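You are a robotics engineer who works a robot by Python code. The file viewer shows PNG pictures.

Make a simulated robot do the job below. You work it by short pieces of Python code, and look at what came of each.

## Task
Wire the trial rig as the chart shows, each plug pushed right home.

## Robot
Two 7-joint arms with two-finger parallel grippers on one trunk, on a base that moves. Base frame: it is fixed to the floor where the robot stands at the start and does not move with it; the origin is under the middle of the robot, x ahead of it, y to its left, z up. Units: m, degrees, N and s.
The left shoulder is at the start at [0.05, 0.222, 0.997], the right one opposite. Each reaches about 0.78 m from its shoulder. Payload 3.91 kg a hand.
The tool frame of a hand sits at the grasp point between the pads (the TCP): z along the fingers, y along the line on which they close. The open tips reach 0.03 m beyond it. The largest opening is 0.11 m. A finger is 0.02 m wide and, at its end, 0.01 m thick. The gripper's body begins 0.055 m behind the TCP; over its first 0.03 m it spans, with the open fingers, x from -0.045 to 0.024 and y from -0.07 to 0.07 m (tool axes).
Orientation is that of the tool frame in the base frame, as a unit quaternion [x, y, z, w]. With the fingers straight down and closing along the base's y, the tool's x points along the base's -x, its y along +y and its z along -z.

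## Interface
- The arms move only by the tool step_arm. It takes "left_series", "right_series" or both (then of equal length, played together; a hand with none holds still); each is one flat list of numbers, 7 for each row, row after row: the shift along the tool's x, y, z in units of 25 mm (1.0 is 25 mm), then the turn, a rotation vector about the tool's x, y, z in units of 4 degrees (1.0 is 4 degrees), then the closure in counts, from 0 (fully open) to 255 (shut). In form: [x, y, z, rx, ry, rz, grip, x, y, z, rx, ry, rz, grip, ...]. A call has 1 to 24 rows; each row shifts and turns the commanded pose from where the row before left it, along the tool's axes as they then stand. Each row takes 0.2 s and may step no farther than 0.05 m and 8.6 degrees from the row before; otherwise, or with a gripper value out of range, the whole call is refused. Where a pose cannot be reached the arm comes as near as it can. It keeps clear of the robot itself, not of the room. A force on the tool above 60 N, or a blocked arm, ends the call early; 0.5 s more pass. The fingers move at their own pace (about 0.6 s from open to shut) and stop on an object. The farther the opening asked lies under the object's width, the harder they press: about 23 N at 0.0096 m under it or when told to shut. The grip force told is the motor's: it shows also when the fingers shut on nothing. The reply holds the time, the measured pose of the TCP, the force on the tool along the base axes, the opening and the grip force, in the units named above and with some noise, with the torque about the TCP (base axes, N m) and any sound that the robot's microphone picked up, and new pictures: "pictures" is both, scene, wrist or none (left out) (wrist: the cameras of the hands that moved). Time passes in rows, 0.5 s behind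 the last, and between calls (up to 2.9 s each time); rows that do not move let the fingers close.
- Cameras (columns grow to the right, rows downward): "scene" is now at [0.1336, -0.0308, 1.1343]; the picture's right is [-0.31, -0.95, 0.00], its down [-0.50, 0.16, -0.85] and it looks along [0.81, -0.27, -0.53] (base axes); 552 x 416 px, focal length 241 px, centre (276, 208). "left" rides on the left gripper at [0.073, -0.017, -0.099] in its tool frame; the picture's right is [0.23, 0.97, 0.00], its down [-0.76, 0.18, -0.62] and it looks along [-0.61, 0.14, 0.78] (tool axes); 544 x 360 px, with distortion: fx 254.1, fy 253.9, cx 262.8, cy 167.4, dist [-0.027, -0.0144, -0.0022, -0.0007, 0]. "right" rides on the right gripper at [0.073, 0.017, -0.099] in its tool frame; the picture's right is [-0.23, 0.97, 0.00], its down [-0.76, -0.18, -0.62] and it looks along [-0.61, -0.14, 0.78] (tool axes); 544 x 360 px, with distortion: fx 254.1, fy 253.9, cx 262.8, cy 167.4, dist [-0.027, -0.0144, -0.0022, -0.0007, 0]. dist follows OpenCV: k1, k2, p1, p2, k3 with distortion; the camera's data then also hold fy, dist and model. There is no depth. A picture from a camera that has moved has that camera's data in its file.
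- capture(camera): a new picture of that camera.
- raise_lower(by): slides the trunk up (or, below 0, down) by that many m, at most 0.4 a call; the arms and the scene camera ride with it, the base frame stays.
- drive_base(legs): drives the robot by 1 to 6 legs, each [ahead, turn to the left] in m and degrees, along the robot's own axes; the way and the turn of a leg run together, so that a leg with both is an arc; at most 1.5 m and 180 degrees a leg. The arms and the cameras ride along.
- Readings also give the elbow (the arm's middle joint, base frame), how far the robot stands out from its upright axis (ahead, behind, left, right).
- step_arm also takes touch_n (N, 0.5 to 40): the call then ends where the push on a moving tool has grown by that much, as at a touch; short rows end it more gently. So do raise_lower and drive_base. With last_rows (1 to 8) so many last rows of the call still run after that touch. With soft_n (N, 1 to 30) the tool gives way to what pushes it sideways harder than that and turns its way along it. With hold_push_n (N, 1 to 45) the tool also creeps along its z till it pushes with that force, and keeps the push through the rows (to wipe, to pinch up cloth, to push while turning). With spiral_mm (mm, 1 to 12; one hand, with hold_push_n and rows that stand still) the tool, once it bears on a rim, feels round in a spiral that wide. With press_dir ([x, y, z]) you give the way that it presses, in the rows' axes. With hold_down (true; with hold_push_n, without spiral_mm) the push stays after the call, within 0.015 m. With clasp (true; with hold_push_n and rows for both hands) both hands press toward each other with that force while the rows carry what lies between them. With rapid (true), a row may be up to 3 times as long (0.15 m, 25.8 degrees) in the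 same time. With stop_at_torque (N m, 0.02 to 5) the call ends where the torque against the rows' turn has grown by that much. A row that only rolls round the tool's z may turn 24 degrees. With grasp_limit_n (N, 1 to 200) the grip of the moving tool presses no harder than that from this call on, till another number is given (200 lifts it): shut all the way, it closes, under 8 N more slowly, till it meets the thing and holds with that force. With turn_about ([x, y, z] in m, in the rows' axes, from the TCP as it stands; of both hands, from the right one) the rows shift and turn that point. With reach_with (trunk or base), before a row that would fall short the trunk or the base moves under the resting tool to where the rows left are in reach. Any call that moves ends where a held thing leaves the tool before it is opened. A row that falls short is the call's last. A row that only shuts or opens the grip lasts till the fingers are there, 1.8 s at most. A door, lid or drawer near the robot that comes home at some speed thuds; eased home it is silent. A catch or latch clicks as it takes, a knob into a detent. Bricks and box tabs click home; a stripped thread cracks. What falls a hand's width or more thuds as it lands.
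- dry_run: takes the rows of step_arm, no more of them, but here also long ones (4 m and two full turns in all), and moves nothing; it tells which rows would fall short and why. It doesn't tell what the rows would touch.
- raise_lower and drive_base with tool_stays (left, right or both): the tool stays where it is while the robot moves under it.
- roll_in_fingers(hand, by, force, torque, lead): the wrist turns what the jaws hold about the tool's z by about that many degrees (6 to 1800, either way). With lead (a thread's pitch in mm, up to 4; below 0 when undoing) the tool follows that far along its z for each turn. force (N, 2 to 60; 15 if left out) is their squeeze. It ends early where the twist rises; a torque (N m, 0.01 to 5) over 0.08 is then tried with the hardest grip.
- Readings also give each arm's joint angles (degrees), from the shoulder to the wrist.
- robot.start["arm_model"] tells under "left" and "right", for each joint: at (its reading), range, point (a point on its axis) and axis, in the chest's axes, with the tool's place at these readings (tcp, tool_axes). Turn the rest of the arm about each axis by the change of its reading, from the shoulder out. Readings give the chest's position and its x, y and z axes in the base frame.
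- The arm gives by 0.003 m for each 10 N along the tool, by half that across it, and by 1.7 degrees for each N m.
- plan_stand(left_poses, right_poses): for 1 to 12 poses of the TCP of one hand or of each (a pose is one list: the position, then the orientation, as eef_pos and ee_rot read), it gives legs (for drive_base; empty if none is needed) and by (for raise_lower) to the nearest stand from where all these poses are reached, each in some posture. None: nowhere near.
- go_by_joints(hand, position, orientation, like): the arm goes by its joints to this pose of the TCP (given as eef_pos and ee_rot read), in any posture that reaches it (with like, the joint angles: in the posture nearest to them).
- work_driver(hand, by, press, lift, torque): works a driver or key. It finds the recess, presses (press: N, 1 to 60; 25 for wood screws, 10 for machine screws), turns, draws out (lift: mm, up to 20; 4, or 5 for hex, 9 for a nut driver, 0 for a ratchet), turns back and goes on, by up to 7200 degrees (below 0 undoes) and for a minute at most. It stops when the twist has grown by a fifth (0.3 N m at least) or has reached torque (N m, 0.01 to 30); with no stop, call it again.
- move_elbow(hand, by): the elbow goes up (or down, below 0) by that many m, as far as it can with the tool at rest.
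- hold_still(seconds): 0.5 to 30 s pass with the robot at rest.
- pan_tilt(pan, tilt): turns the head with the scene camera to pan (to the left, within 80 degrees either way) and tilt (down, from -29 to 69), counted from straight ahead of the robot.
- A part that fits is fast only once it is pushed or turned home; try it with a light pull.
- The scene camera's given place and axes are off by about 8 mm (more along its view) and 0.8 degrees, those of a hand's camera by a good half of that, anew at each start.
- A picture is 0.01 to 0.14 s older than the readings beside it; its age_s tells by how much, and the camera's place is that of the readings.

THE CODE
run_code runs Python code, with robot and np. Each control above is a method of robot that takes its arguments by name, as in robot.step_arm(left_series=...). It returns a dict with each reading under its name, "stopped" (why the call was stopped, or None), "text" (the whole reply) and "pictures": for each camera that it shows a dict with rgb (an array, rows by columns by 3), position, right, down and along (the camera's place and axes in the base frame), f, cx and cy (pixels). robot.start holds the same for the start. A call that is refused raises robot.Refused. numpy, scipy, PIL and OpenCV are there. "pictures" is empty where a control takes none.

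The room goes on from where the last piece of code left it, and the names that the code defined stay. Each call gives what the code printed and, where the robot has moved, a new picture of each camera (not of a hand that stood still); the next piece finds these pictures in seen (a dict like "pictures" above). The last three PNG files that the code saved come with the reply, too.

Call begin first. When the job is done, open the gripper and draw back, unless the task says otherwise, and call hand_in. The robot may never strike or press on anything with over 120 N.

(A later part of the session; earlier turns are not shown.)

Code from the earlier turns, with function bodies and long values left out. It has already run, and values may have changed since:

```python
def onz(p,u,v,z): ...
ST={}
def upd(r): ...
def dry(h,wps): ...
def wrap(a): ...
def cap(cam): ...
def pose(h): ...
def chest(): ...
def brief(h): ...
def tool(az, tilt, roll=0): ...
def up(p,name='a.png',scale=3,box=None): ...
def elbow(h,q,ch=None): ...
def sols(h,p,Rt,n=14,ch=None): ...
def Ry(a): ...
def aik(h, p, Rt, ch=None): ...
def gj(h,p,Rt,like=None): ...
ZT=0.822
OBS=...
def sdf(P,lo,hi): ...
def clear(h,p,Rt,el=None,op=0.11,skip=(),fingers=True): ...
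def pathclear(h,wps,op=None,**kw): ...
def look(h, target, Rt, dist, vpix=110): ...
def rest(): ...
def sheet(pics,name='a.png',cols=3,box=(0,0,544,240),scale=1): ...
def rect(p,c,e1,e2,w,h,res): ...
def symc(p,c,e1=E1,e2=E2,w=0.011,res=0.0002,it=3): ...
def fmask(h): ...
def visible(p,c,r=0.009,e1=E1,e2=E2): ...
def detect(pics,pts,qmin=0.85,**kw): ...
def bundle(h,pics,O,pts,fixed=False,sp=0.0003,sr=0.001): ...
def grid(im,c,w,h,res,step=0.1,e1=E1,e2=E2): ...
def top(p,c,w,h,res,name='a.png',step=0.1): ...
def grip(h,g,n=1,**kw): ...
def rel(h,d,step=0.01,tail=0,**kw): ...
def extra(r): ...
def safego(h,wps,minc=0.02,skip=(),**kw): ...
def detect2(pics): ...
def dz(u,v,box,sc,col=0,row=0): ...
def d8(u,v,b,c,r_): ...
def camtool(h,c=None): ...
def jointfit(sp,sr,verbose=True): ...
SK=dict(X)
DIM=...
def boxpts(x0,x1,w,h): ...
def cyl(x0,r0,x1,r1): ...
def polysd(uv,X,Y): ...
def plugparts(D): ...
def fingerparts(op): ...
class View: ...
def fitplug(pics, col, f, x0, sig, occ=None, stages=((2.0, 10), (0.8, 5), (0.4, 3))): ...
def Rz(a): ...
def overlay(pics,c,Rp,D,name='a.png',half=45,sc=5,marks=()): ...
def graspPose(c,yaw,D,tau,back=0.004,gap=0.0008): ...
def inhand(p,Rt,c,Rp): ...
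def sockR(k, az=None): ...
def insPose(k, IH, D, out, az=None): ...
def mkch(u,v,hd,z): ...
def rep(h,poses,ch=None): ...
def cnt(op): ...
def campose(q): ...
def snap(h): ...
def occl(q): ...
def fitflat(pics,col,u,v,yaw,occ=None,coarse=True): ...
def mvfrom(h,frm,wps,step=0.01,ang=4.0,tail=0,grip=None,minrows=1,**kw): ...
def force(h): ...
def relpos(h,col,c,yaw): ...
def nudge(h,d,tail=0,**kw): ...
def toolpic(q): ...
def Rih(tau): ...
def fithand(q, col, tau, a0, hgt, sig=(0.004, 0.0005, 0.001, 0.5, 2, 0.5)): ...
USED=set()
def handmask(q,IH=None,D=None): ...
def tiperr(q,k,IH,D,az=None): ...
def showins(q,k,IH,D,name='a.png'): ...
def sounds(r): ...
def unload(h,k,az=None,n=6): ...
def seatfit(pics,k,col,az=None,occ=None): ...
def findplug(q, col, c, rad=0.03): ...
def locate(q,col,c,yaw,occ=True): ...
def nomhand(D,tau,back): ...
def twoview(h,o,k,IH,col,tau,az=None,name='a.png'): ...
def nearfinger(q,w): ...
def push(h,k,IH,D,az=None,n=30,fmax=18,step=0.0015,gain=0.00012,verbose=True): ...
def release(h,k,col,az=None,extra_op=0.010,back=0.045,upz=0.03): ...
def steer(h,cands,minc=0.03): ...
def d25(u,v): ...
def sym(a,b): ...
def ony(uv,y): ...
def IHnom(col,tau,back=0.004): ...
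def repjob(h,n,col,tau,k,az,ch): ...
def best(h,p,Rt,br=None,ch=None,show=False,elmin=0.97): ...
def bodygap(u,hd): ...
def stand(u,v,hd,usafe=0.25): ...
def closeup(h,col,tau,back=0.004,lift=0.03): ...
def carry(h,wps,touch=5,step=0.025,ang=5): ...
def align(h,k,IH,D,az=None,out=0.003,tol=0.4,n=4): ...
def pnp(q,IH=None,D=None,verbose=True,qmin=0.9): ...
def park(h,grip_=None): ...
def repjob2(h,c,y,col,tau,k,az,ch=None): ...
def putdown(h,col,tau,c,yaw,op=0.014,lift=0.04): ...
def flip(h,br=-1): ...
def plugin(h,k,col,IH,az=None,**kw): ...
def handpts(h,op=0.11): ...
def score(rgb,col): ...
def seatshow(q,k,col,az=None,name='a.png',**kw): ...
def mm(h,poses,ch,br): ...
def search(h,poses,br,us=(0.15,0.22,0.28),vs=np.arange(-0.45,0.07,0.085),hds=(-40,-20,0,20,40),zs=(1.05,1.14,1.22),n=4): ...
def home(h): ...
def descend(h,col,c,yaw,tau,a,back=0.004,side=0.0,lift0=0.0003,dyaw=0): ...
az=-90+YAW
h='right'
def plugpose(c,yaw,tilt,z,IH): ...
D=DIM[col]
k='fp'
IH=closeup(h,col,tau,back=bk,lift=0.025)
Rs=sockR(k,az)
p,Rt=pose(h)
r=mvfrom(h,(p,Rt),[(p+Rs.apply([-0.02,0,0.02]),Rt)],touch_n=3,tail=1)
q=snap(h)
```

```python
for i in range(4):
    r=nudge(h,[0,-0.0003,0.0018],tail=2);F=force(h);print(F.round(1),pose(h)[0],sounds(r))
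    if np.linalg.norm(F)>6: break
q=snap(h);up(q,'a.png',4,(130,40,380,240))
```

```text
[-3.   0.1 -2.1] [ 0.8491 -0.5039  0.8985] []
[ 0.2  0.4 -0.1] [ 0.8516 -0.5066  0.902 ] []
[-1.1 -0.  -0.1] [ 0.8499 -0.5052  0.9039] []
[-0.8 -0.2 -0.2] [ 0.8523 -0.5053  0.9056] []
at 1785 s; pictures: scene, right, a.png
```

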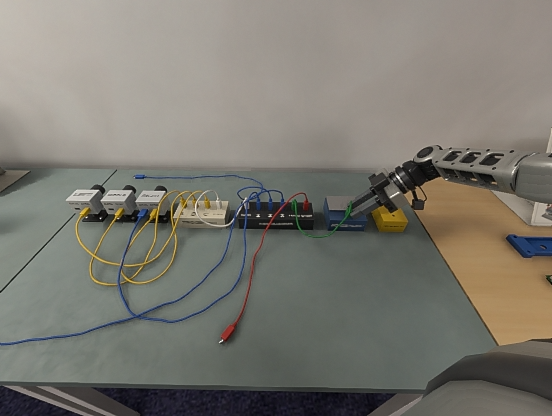

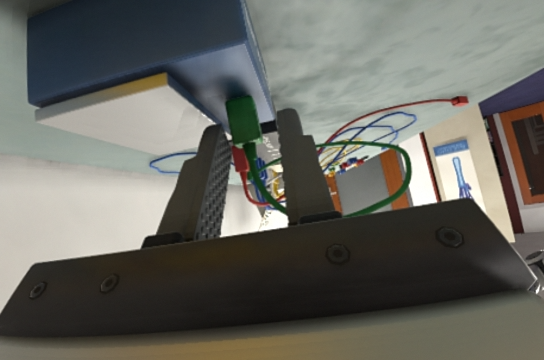

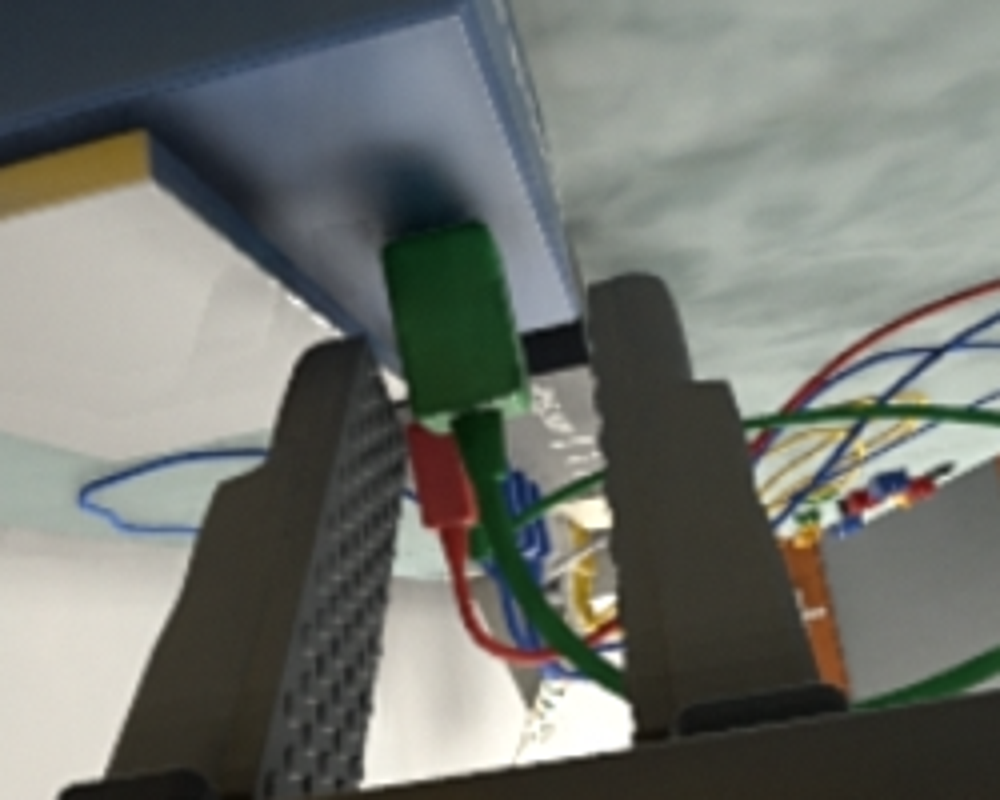

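```python
p,Rt=pose(h)
r=mvfrom(h,(p,Rt),[(p+[0.003,-0.004,0.002],Rt),(p+[0.003,-0.025,0.008],Rt),(p+[0.0,-0.045,0.022],Rt)],touch_n=3,tail=1);print(r['stopped'],sounds(r))
q=snap(h);overlay([q],*seatfit([q],k,'green',az,occ=[occl(q)]),sc=5)
```

```text
None []
fp gap mm -0.84 [ 0.5 -5. ] [ 3.2 -0.4  1.1] e 0.242
at 1787 s; pictures: scene, right, a.png
```

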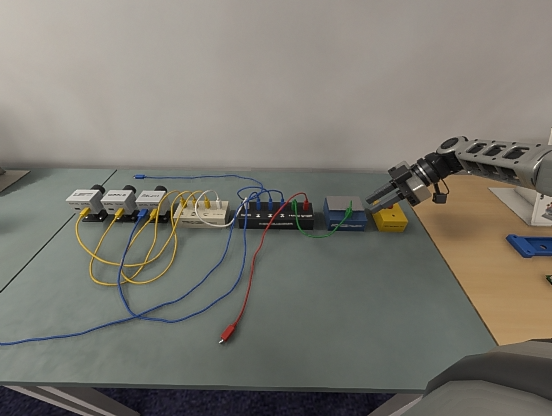

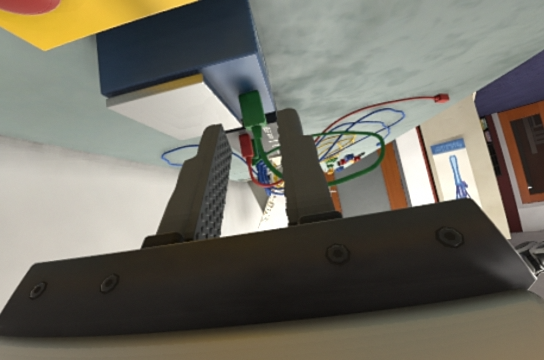

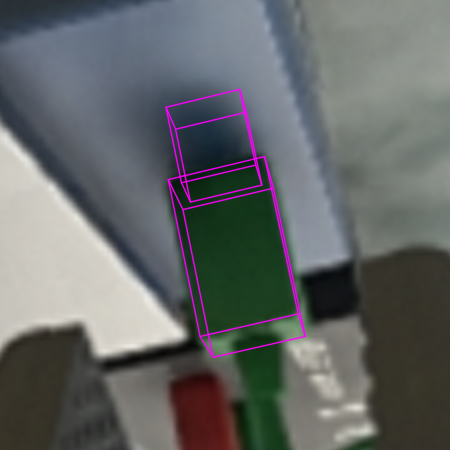

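```python
p0,R0=pose(h);carry(h,[(p0+[-0.02,-0.02,0.09],R0)],touch=4)
col='red';D=DIM[col];tau=45
s=cap('scene');c,yaw=findplug(s,col,np.array([0.54,-0.21,0.828]));yaw=150+(yaw-150+90)%180-90;print(c,yaw)
G=graspPose(c,yaw,D,tau);k='sr'
rep(h,[('pick',G),('hover',(G[0]+[0,0,0.06],G[1]))]+[('az%d'%a_,insPose(k,IHnom(col,tau),D,0,a_)) for a_ in(-110,-135,-150,-170)])
wps=[([0.74,-0.50,1.06],tool(-110,0)),([0.66,-0.35,1.0],tool(-170,15)),(G[0]+[0,0,0.06],G[1])];print(dry(h,wps+[G]),pathclear(h,wps))
```

```text
[ 0.5575 -0.1805  0.8298] 146.78750738404563
pick:   [ 63  38 -96  93 -65  55 -84] m51 elz1.09 d0.431  [ 57  38 -88  93 109 -59  98] m51 elz1.07 d0.431
hover:   [  76   40 -103  101  -58   54  -80] m43 elz1.14 d0.403  [ 70  41 -95 101 116 -58 102] m43 elz1.12 d0.403
az-110:   [ 60  80 -95  52 -19  61  75] m50 elz1.17 d0.544  [  9  67  -8  52 117 -73 -90] m42 elz1.09 d0.544
az-135:   none  none
az-150:   none  none
az-170:   none  none
every row is in reach (np.float64(0.0606), 'table')
at 1791 s; pictures: scene, right
```

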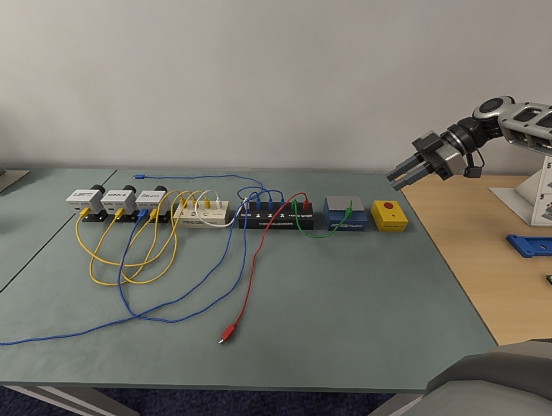

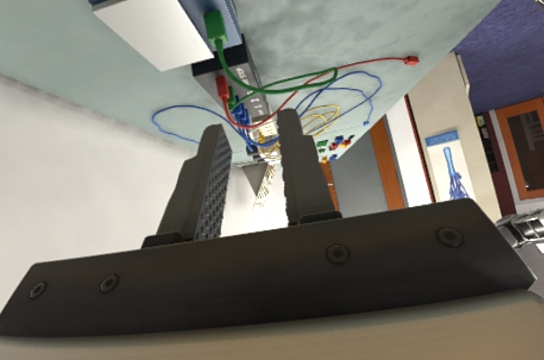

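```python
grip(h,cnt(D['W']+0.015),1)
safego(h,wps,fix=0)
q=snap(h);c,yaw,e=locate(q,col,c,yaw);print(c,yaw,e);overlay([q],c,Rz(yaw),D)
```

```text
right t 1797.0 p [ 0.5764 -0.1879  0.9093] z [-0.592  0.389 -0.706] x [-0.588  0.39   0.709] F [-0.1 -0.  -0.2] M [-0.01 -0.03 -0.02] open 0.0286 gf 0.1 J [ 59  40 -80 101 108 -67 106] elb [ 0.643 -0.542  1.08 ] stopped None
[ 0.5569 -0.1879  0.8285] 145.76683333166534 0.16055737389214114
at 1797 s; pictures: scene, right, a.png
```

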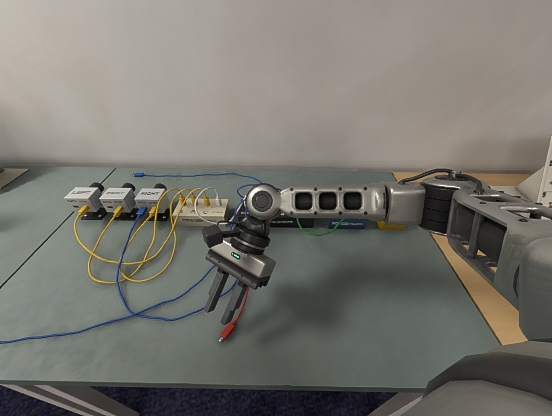

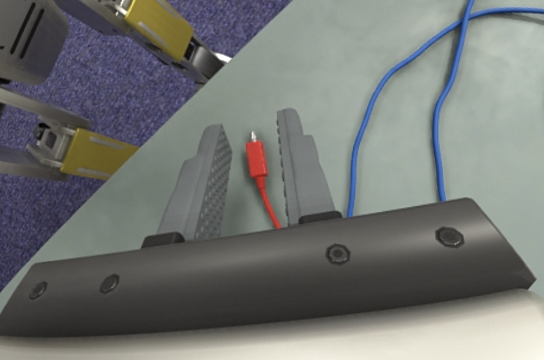

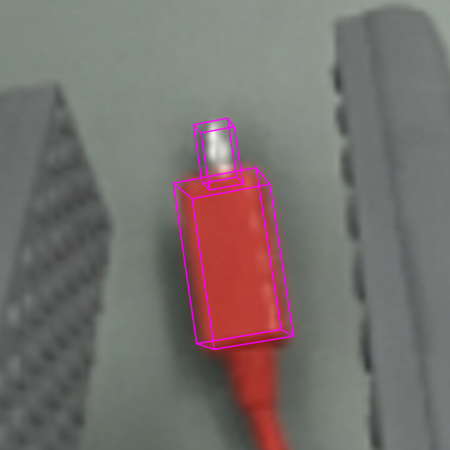

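```python
G=graspPose(c,yaw,D,tau)
carry(h,[(G[0]+[0,0,0.033],G[1])],touch=4);brief(h)
a=snap(h);c,yaw,e=locate(a,col,c,yaw);print(c,yaw,e)
c,yaw=descend(h,col,c,yaw,tau,a)
IH=closeup(h,col,tau);brief(h)
s=cap('scene');up(s,'b.png',6,(180,250,300,360))
```

```text
right t 1798.5 p [ 0.5727 -0.1997  0.8831] z [-0.578  0.399 -0.712] x [-0.588  0.401  0.702] F [ 0.1 -1.1  0.3] M [-0.02 -0.   -0.02] open 0.0286 gf 0.1 J [ 56  42 -81 101 106 -64 104] elb [ 0.635 -0.557  1.068] stopped None
[ 0.5575 -0.1876  0.8285] 146.00108519186912 0.14385221150486246
touch True plug [ 0.5584 -0.1886  0.8285] 145.9 0.17 off mm [ 0.3 -0.4 -0.2] [ 0.6 -0.7 -0.3]
open 0.0119 gf 23.2
None []
in hand [ 0.0186  0.0004 -0.0221  0.0483  0.584  -0.0768] nom 0.0179 -0.0222 e 0.108 open 0.0119
right t 1807.8 p [ 0.5718 -0.1984  0.8795] z [-0.589  0.391 -0.707] x [-0.586  0.396  0.707] F [-0.1 -0.4 -0.1] M [-0.02  0.03 -0.01] open 0.0119 gf 22.8 J [ 55  41 -80 100 106 -65 104] elb [ 0.633 -0.551  1.065] stopped None
at 1808 s; pictures: scene, right, a.png, b.png
```

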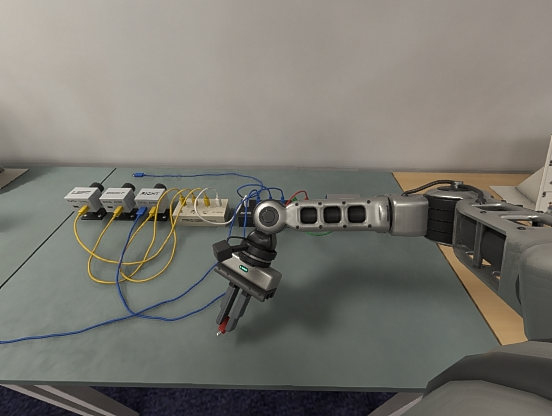

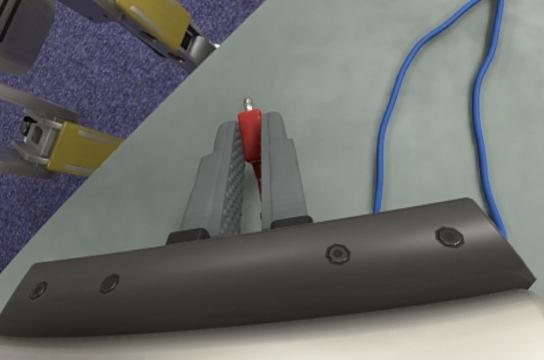

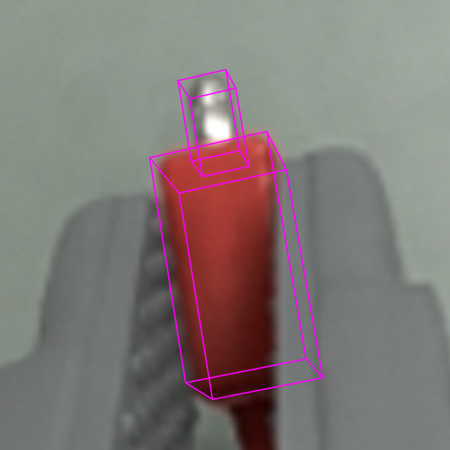

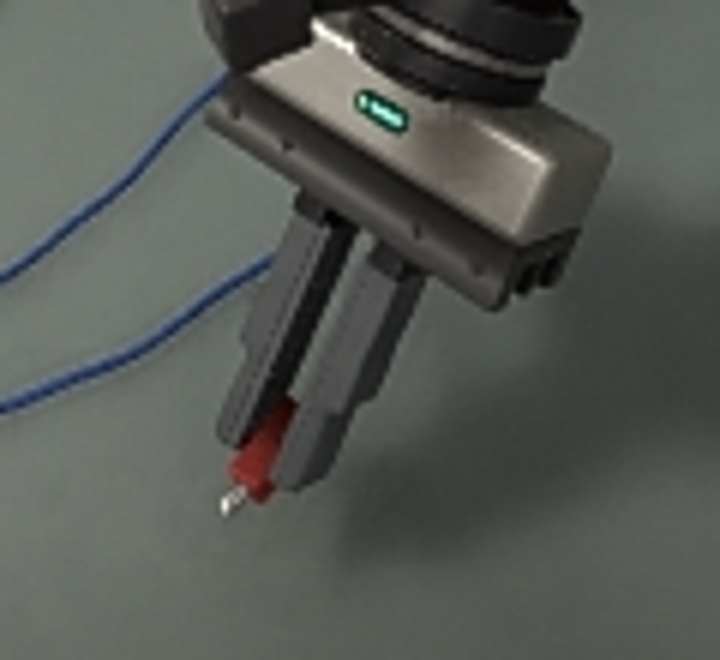

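```python
az2=-115;P=insPose(k,IH,D,D['pl']+0.02,az2)
wps=[plugpose([0.61,-0.27],180,15,0.93,IH),plugpose([0.65,-0.44],222,-15,0.96,IH),([0.75,-0.59,0.98],P[1]),(P[0]+[-0.02,-0.01,0.025],P[1]),P]
print(dry(h,wps+[insPose(k,IH,D,-0.005,az2)]),pathclear(h,wps))
```

```text
every row is in reach (np.float64(0.0211), 'stop')
at 1808 s; pictures: scene
```

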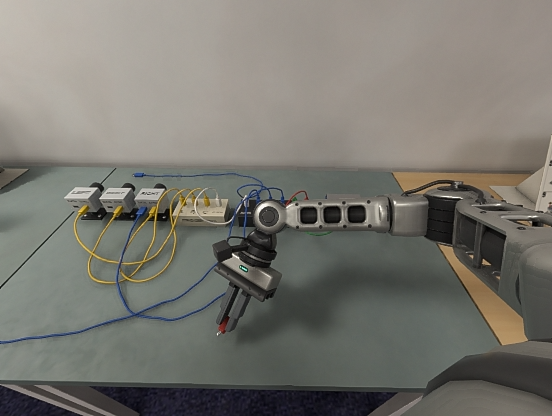

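```python
print(onz(s,513,192,ZT),onz(s,547,227,ZT))
carry(h,wps[:3],touch=4,ang=6);brief(h)
```

```text
[ 0.9993 -1.0625  0.822 ] [ 0.8392 -1.0419  0.822 ]
right t 1827.9 p [ 0.752  -0.5896  0.9795] z [ 0.3    0.637 -0.71 ] x [-0.3   -0.643 -0.704] F [ 0.4 -0.5 -0.6] M [-0.02 -0.    0.02] open 0.0119 gf 22.4 J [  85  110 -102  101  133  -50  -72] elb [ 0.424 -0.763  1.198] stopped None
at 1828 s; pictures: scene, right
```

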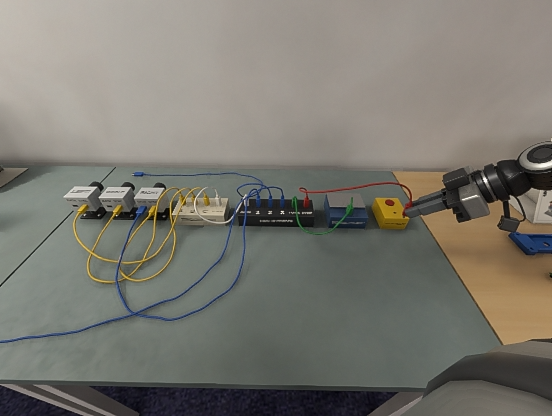

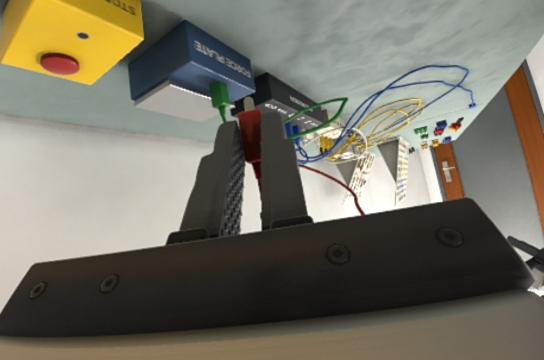

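```python
carry(h,wps[3:],touch=4);brief(h)
q=align(h,k,IH,D,az2,n=3);showins(q,k,IH,D);up(q,'b.png',4,(130,20,380,220))
```

```text
right t 1833.9 p [ 0.8486 -0.6325  0.9239] z [ 0.302  0.642 -0.705] x [-0.298 -0.639 -0.71 ] F [-0.7 -0.1  0.1] M [-0.02 -0.04  0.02] open 0.0119 gf 23.3 J [  83   87 -114   63  158  -55  -96] elb [ 0.535 -0.723  1.19 ] stopped None
pnp ['sr'] shift mm [-0.5 -0.1 -1.1] res px 0.02
align [[-17.6, -2.6, 1.0], [-4.3, 0.7, -0.6], [-4.3, -0.2, -0.5], [-6.0, 1.7, 1.4]] [-0.  -0.2  0.1] F [ 0.8  0.9 -0.3]
at 1837 s; pictures: scene, right, a.png, b.png
```

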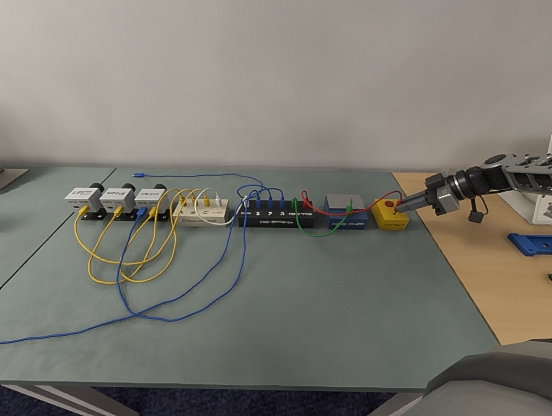

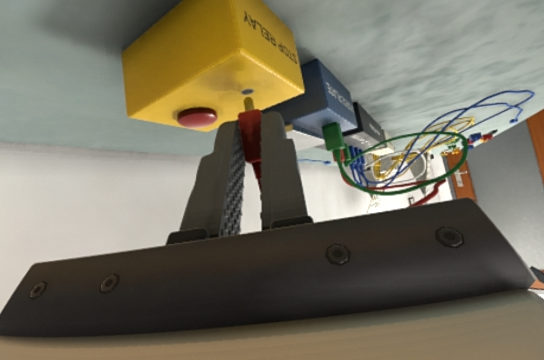

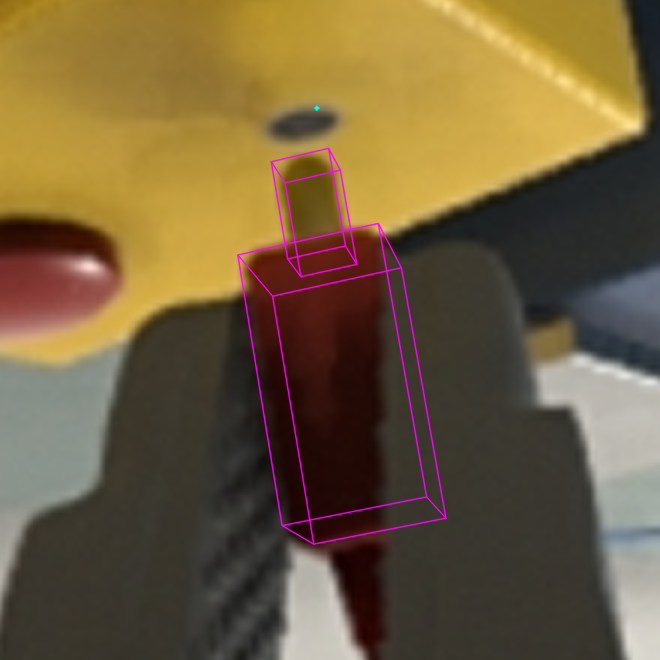

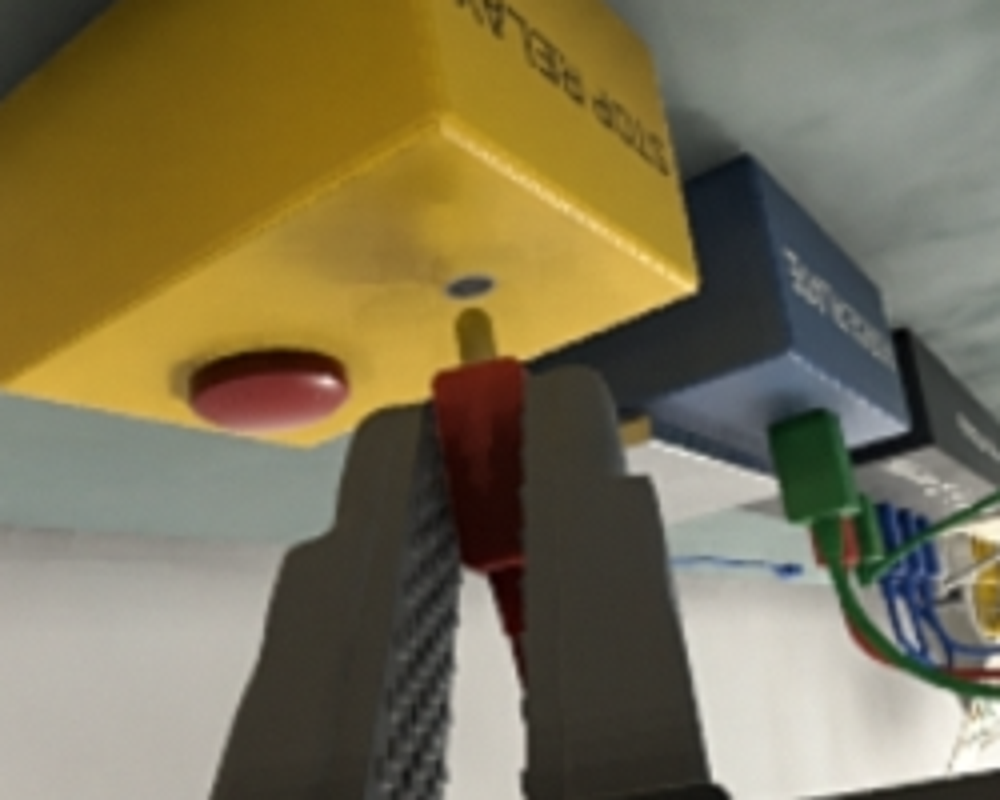

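```python
q,e,F,heard=push(h,k,IH,D,az2,step=0.0012,n=36);showins(q,k,IH,D);up(q,'b.png',4,(130,20,380,220));brief(h)
```

```text
depth:force -4.2:-0 -2.7:-0 -2.7:-1 -2.2:-0 -1.0:-0 0.3:3 1.3:4 1.8:4 2.7:6 3.0:5 3.6:8 4.5:10 4.2:10 6.7:7 6.6:9* 8.7:10 8.7:11 8.2:14 8.3:15 8.6:16 8.6:18 | F [-18.1  -2.3   1.9] tip [ 8.6  0.5 -0.2] ['heard: snap'] None
right t 1851.2 p [ 0.851  -0.6327  0.8962] z [ 0.304  0.652 -0.695] x [-0.29  -0.631 -0.719] F [-2.8 -0.7 18.1] M [ 0.3  -0.05  0.03] open 0.0119 gf 23.1 J [  68   82 -105   57  165  -55 -103] elb [ 0.551 -0.714  1.176] stopped None
at 1851 s; pictures: scene, right, a.png, b.png
```

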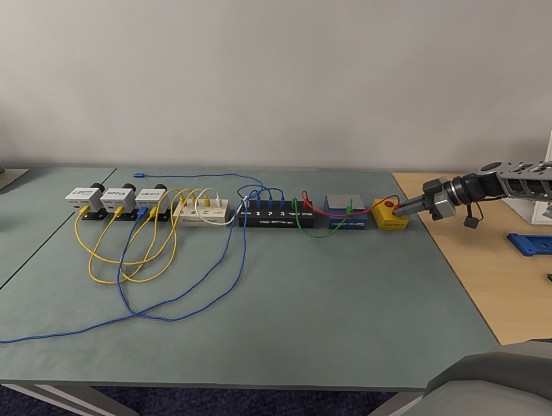

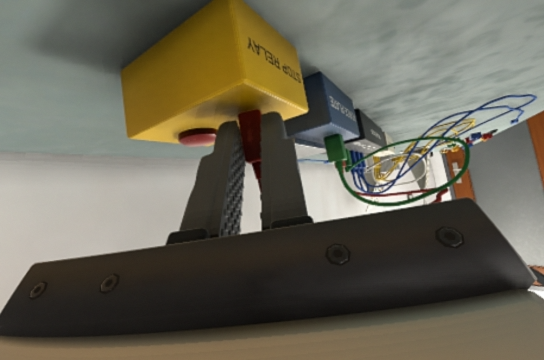

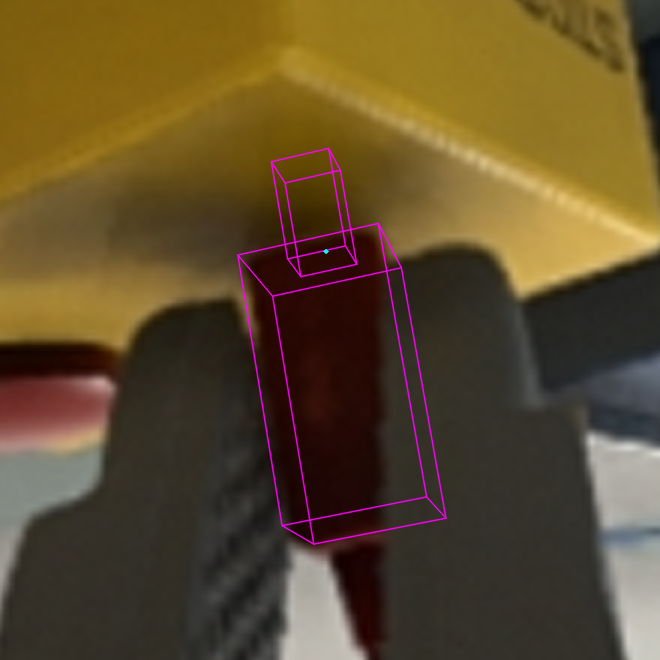

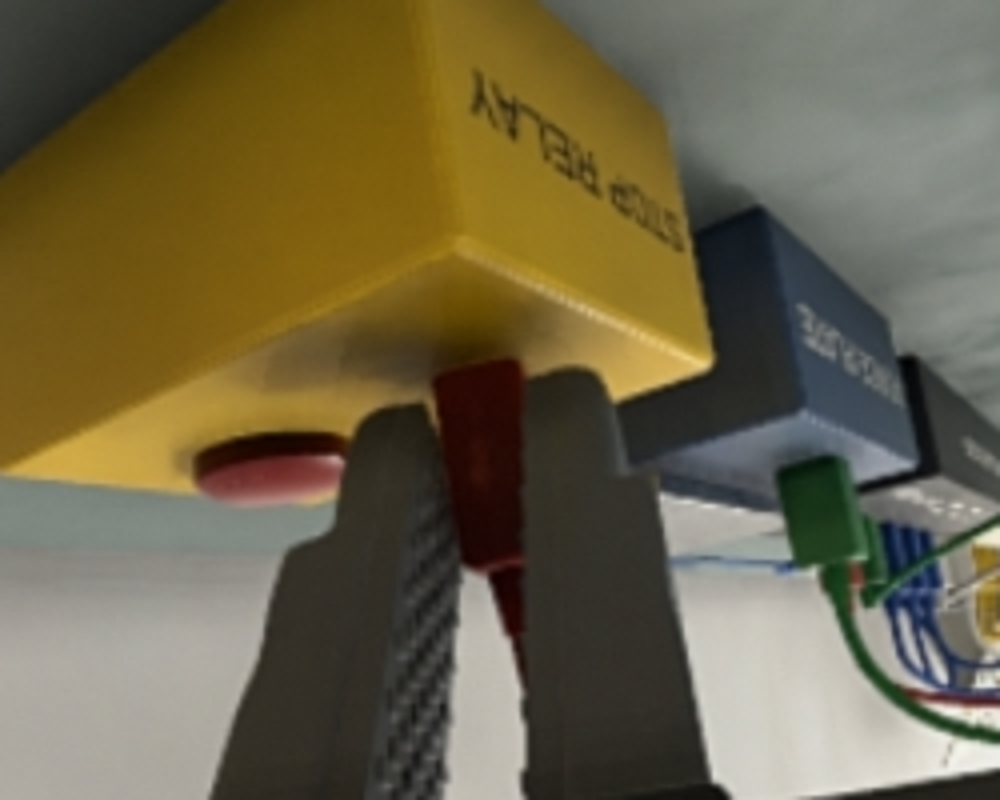

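```python
q=release(h,k,'red',az2,extra_op=0.0055)
overlay([q],*seatfit([q],k,'red',az2,occ=[occl(q)]),sc=5);brief(h)
OBS['arch2']=([0.77,-0.625,0.822],[0.93,-0.3,0.965])
```

```text
unloaded [-2.5  0.2 -1. ]
pnp: no sockets
sr gap mm 1.84 [0.5 2.7] [-1.6  0.3 -0.4] e 0.22
right t 1857.5 p [ 0.831  -0.6724  0.9271] z [ 0.3    0.643 -0.705] x [-0.294 -0.64  -0.71 ] F [-1.   0.1  0.3] M [ 0.02  0.01 -0.01] open 0.0189 gf 0.0 J [  70   89 -102   59  160  -61 -101] elb [ 0.525 -0.731  1.189] stopped None
at 1858 s; pictures: scene, right, a.png
```

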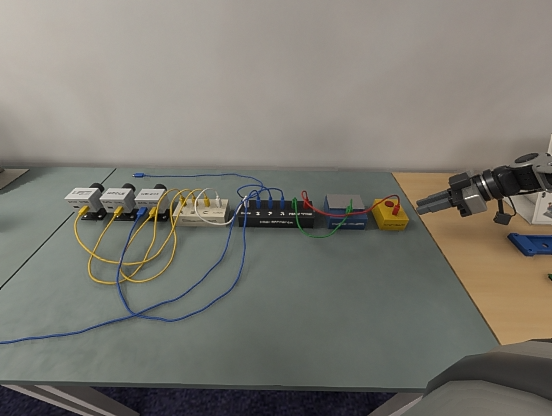

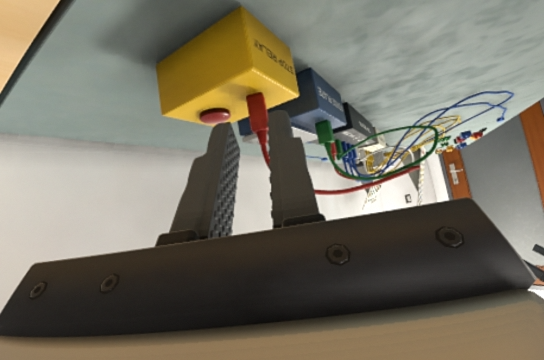

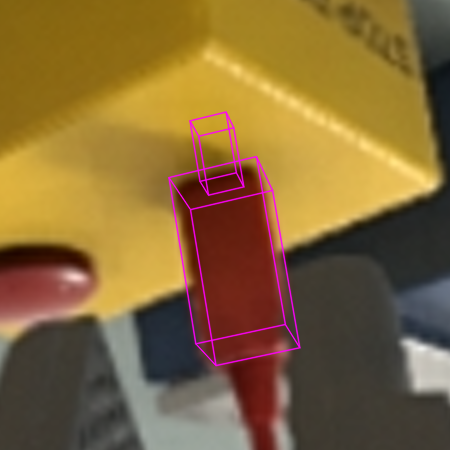

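```python
p0,R0=pose(h);carry(h,[(p0+[-0.04,-0.01,0.08],R0)],touch=4)
safego(h,[([0.74,-0.55,1.12],tool(-60,20))],fix=0,quiet=True)
home('right');brief('right')
s=cap('scene');q=snap('left');up(q,'a.png',2)
bl=DIM['blue']
c,yaw=findplug(q,'blue',np.array([0.53,0.28,0.826]));print(c,yaw)
for tau in (20,35):
    G=graspPose(c,80,bl,tau);P=insPose('MD',IHnom('blue',tau),bl,0)
    for br in (1,-1): search('left',[G,P],br,us=(0.12,0.19,0.25),vs=np.arange(-0.2,0.25,0.1),hds=(-45,-30,-15,0,15),zs=(1.14,1.22),n=2)
```

```text
right t 1867.5 p [ 0.7957 -0.3421  1.2297] z [ 0.845  0.195 -0.498] x [0.486 0.11  0.867] F [ 0.7 -0.   0.2] M [ 0.01 -0.03 -0.02] open 0.0189 gf 0.0 J [ 100   66  -74  126   52  -88 -112] elb [ 0.617 -0.653  1.227] stopped None
[0.5328 0.2879 0.8268] 95.77443278757721
left 1 31 (0.19, np.float64(-0.2), 0, 1.14) [[3, 85, -21, 113, -122, 82, 109], [70, 31, -47, 40, -126, 76, -1]]
left 1 30 (0.25, np.float64(-0.2), 15, 1.14) [[71, 74, -90, 114, -122, 82, 110], [73, 18, -58, 41, -121, 75, 2]]
left -1 29 (0.19, np.float64(0.2), -15, 1.22) [[79, 30, -118, 115, 68, -84, 7], [76, 15, -93, 49, 67, -64, -125]]
left -1 28 (0.12, np.float64(0.2), -30, 1.22) [[75, 53, -112, 116, 65, -85, 0], [79, 31, -101, 45, 79, -58, -130]]
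left 1 29 (0.19, np.float64(-0.2), 15, 1.14) [[91, 56, -118, 106, -128, 83, 126], [70, 10, -41, 31, -134, 58, -7]]
left 1 28 (0.19, np.float64(-0.1), 15, 1.22) [[79, 39, -119, 103, -132, 85, 144], [72, 6, -87, 31, -109, 41, 15]]
left -1 27 (0.12, np.float64(-0.1), -15, 1.22) [[73, 76, -116, 112, 45, -82, -32], [82, 49, -113, 56, 81, -31, -145]]
left -1 27 (0.19, np.float64(-0.1), 0, 1.22) [[73, 61, -116, 115, 42, -88, -30], [82, 36, -110, 63, 69, -36, -136]]
at 1868 s; pictures: scene, right, a.png
```

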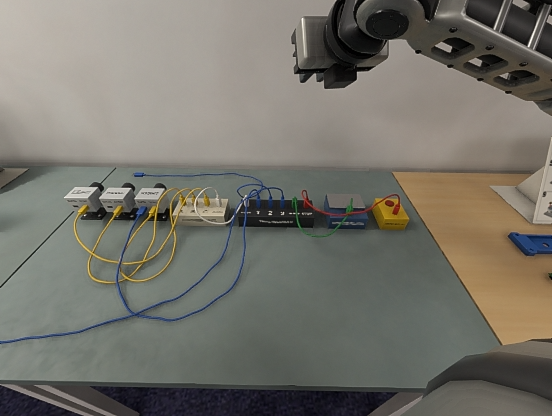

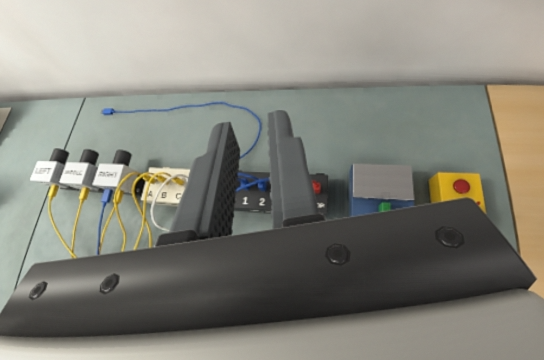

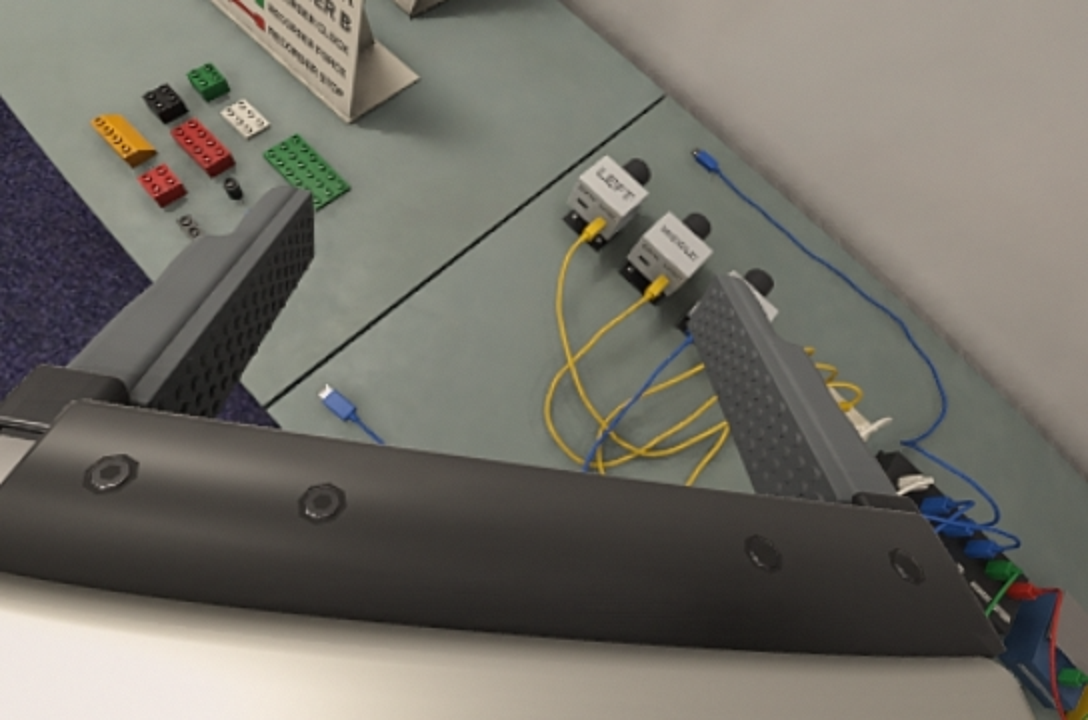

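```python
h='left';col='blue';D=bl;tau=28;k='MD';yaw=95
G=graspPose(c,yaw,D,tau);P=insPose('MD',IHnom('blue',tau),bl,0)
rep(h,[('pick',G),('hov',(G[0]+[0,0,0.06],G[1])),('ins',P)],mkch(0.17,0.03,-15,1.22))
stand(0.17,0.03,-15)
r=upd(robot.raise_lower(by=float(1.22-chest()[0][2])))
r=upd(robot.pan_tilt(pan=20,tilt=45))
grip(h,cnt(D['W']+0.015),1)
wps=[([0.62,0.27,1.08],tool(40,30)),(G[0]+[0,0,0.06],G[1])];print(dry(h,wps+[G]),pathclear(h,wps))
```

```text
pick:   [  28   59  -59  118 -135  108  163] m7 elz1.07 d0.336  [  78   59 -119  118   62  -87   -1] m26 elz1.17 d0.336
hov:   [  44   65  -69  126 -123  111  168] m4 elz1.12 d0.304  [  82   65 -112  126   67  -96   -4] m18 elz1.19 d0.304
ins:   [  75   43  -95   70 -119   54   54] m45 elz1.16 d0.502  [  75   43  -95   70   61  -54 -126] m46 elz1.16 d0.502
stand [  0.167   0.03  -15.2  ] chest [0.17  0.033 1.198] []
every row is in reach (np.float64(0.0607), 'table')
at 1880 s; pictures: scene, right, left
```

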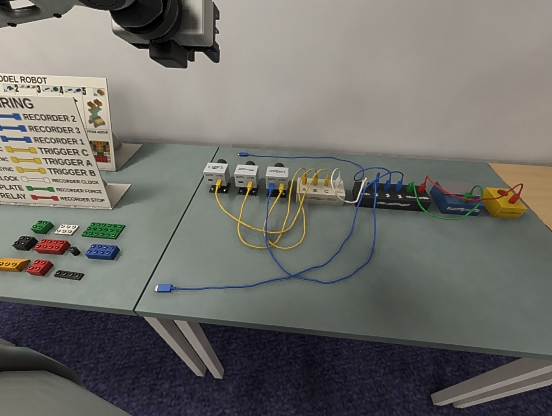

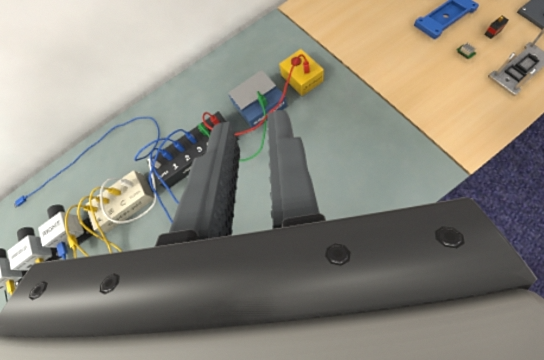

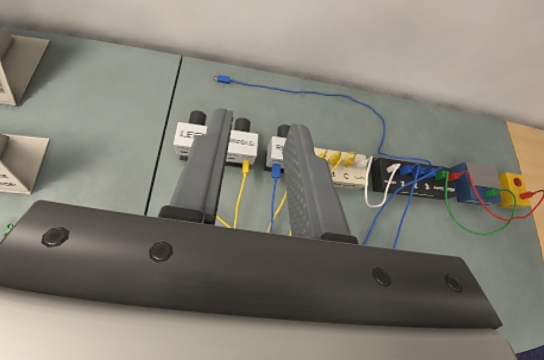

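```python
safego(h,wps,fix=0)
q=snap(h);c,yaw,e=locate(q,col,c,yaw);print(c,yaw,e)
G=graspPose(c,yaw,D,tau)
carry(h,[(G[0]+[0,0,0.033],G[1])],touch=4);brief(h)
a=snap(h);c,yaw,e=locate(a,col,c,yaw);print(c,yaw,e)
c,yaw=descend(h,col,c,yaw,tau,a)
IH=closeup(h,col,tau);brief(h)
```

```text
left t 1883.9 p [0.5336 0.2785 0.9123] z [-0.047  0.471 -0.881] x [-0.078  0.878  0.473] F [-0.1 -1.   0.3] M [ 0.03  0.   -0.01] open 0.0306 gf 0.1 J [  89   63 -120  126   69  -94   -3] elb [0.486 0.443 1.204] stopped None
[0.5331 0.2895 0.826 ] 95.25253068491968 0.11687758544526099
left t 1885.4 p [0.534  0.2784 0.8849] z [-0.037  0.465 -0.884] x [-0.082  0.881  0.467] F [ 0.3 -0.2  0.5] M [0.01 0.   0.  ] open 0.0306 gf 0.0 J [  85   61 -121  123   66  -90   -1] elb [0.492 0.439 1.191] stopped None
[0.5333 0.2899 0.826 ] 95.2214410856714 0.11437948123456176
touch True plug [0.5342 0.2896 0.826 ] 95.4 0.12 off mm [-0.7 -0.5 -0.8] [-0.1 -0.2  1. ]
open 0.0162 gf 22.9
None []
in hand [ 0.0104 -0.0002 -0.0252  0.0092  0.0945 -0.1184] nom 0.0111 -0.0273 e 0.115 open 0.0162
left t 1894.1 p [0.5343 0.2789 0.8816] z [-0.044  0.471 -0.881] x [-0.078  0.877  0.473] F [ 0.1 -0.4  1.2] M [-0.01 -0.03 -0.01] open 0.0162 gf 23.1 J [  84   61 -120  122   66  -91   -2] elb [0.493 0.438 1.189] stopped None
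at 1894 s; pictures: scene, left, a.png
```

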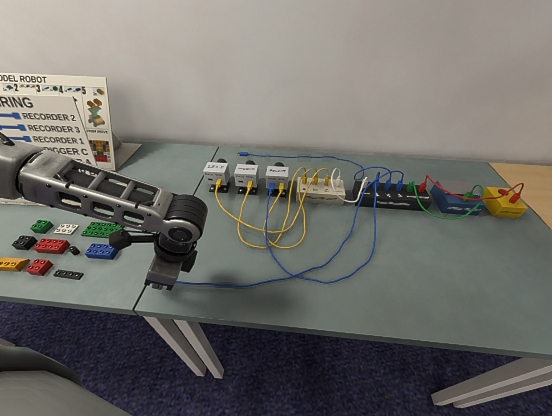

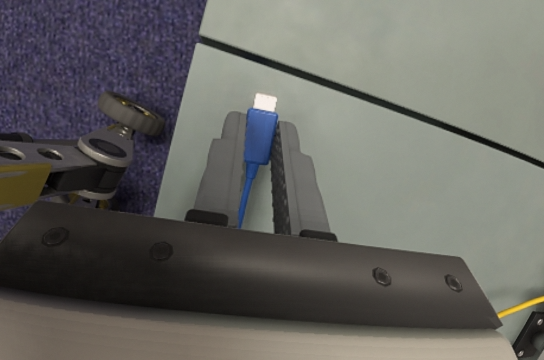

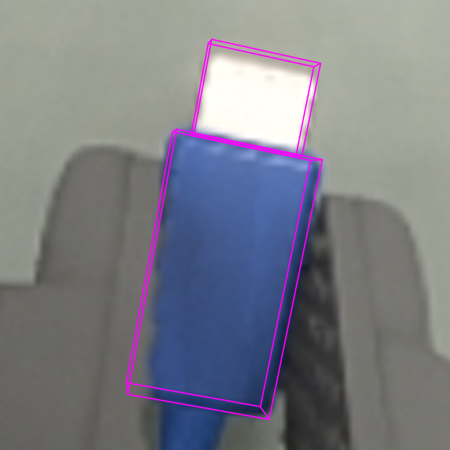

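```python
P=insPose(k,IH,D,D['pl']+0.02)
wps=[plugpose([0.62,0.26],60,tau,0.88,IH),plugpose([0.72,0.21],20,tau,0.895,IH),(P[0]+[-0.02,0.005,0.01],P[1]),P]
print(dry(h,wps+[insPose(k,IH,D,-0.005)]),pathclear(h,wps))
carry(h,wps,touch=4);brief(h)
q=align(h,k,IH,D,None,n=3);showins(q,k,IH,D)
s=cap('scene');up(s,'b.png',6,(190,130,310,230))
```

```text
every row is in reach (np.float64(0.0301), 'cams')
left t 1907.3 p [0.8116 0.182  0.9039] z [ 0.472 -0.003 -0.881] x [ 0.881 -0.01   0.472] F [ 0.7  0.5 -0.3] M [ 0.   -0.01 -0.03] open 0.0162 gf 23.1 J [  90   44 -120   81   65  -46 -112] elb [0.546 0.361 1.209] stopped None
pnp: no sockets
align [[-20.0, 2.9, 3.9], [-5.2, -0.4, -0.2], [-4.3, 0.5, 0.3], [-4.1, 0.7, -1.9]] [ 0.2 -0.1  0.1] F [-0.6 -0.3  0. ]
at 1910 s; pictures: scene, left, a.png, b.png
```

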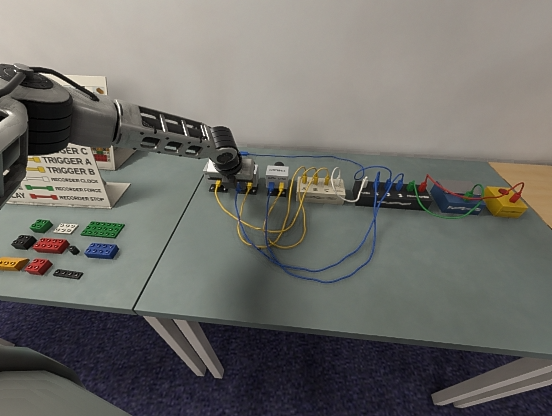

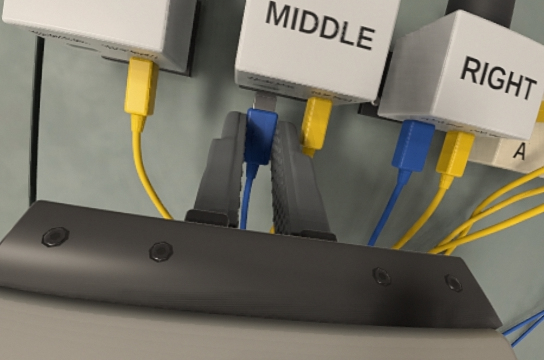

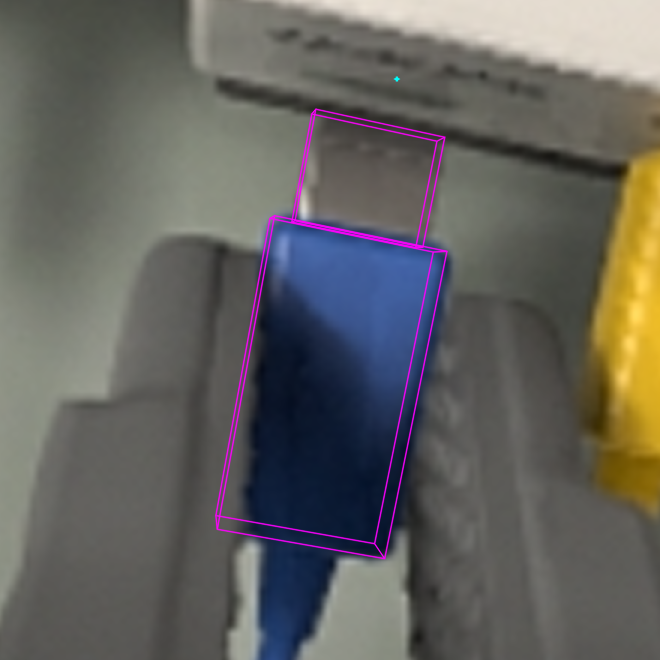

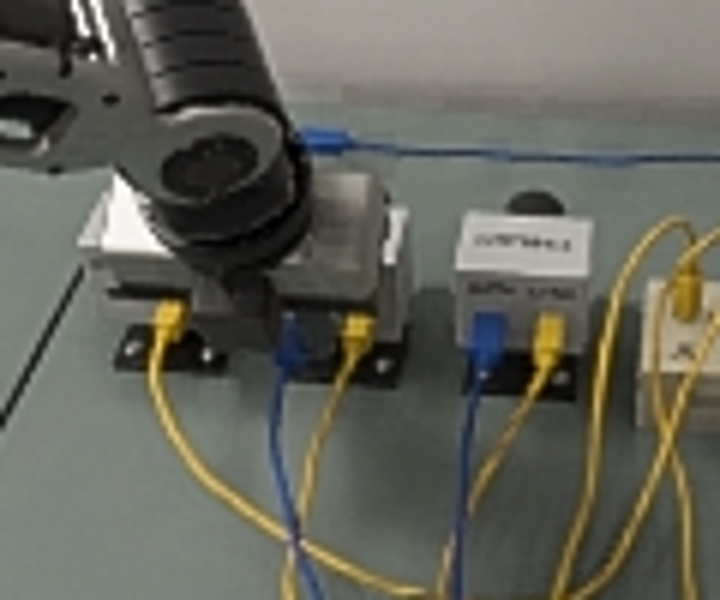

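```python
E=[]
for i in range(5):
    upd(robot.hold_still(seconds=0.5));E.append(tiperr(snap(h),k,IH,D)[0])
E=np.array(E);print(E.round(1),E.mean(0).round(1))
dz=-E.mean(0)[2]/1000-0.0005
nudge(h,[0,0,dz],tail=2)
q,e,F,heard=push(h,k,IH,D,None,step=0.0012,n=36);showins(q,k,IH,D)
```

```text
[[-4.1  0.7 -1.9]
 [-4.1  0.7 -1.9]
 [-4.1  0.7 -1.9]
 [-4.1  0.7 -1.9]
 [-4.1  0.7 -1.9]] [-4.1  0.7 -1.9]
depth:force -1.9:1 0.1:-1 -0.4:2 -0.1:5 0.5:6 -0.0:10 BLOCKED | F [-10.2   1.6   0.5] tip [-0.  -1.9 -0.2] [] None
at 1917 s; pictures: scene, left, a.png
```

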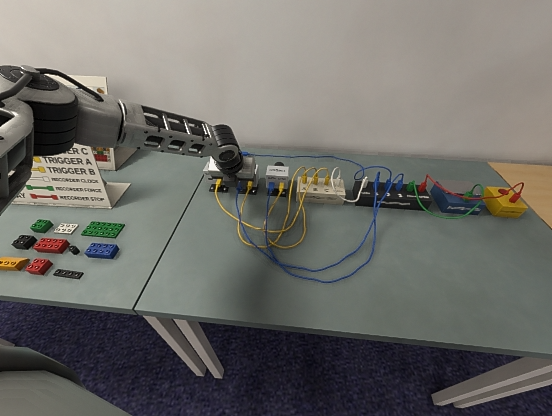

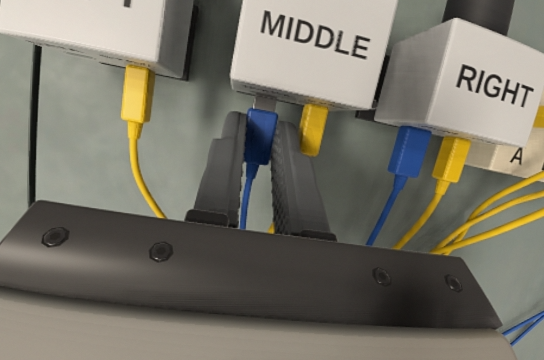

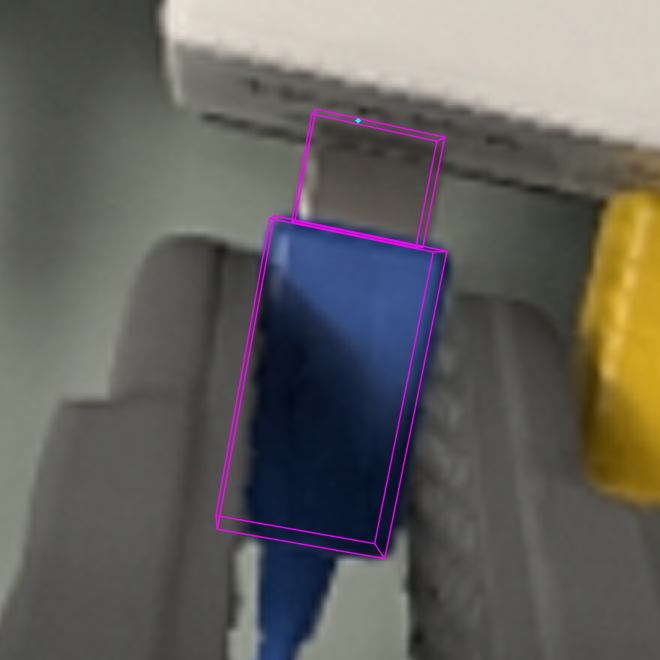

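```python
nudge(h,[-0.0065,0,0],tail=2);print(force(h).round(1))
nudge(h,[0,0,-0.003],tail=2)
q=snap(h);print(tiperr(q,k,IH,D));showins(q,k,IH,D)
Rt=tool(35,70);p=look('right',SK['MD']+[-0.01,0,0],Rt,0.33,vpix=75)
print(p,dry('right',[(p,Rt)]),pathclear('right',[(p,Rt)],op=0.06))
```

```text
[-0.3  0.7 -0.6]
(array([-2.8837, -0.9673, -3.7926]), array([-0.1727, -0.0165,  0.1238]))
[0.7048 0.0637 0.9754] every row is in reach (np.float64(0.0396), 'arch')
at 1919 s; pictures: scene, a.png
```

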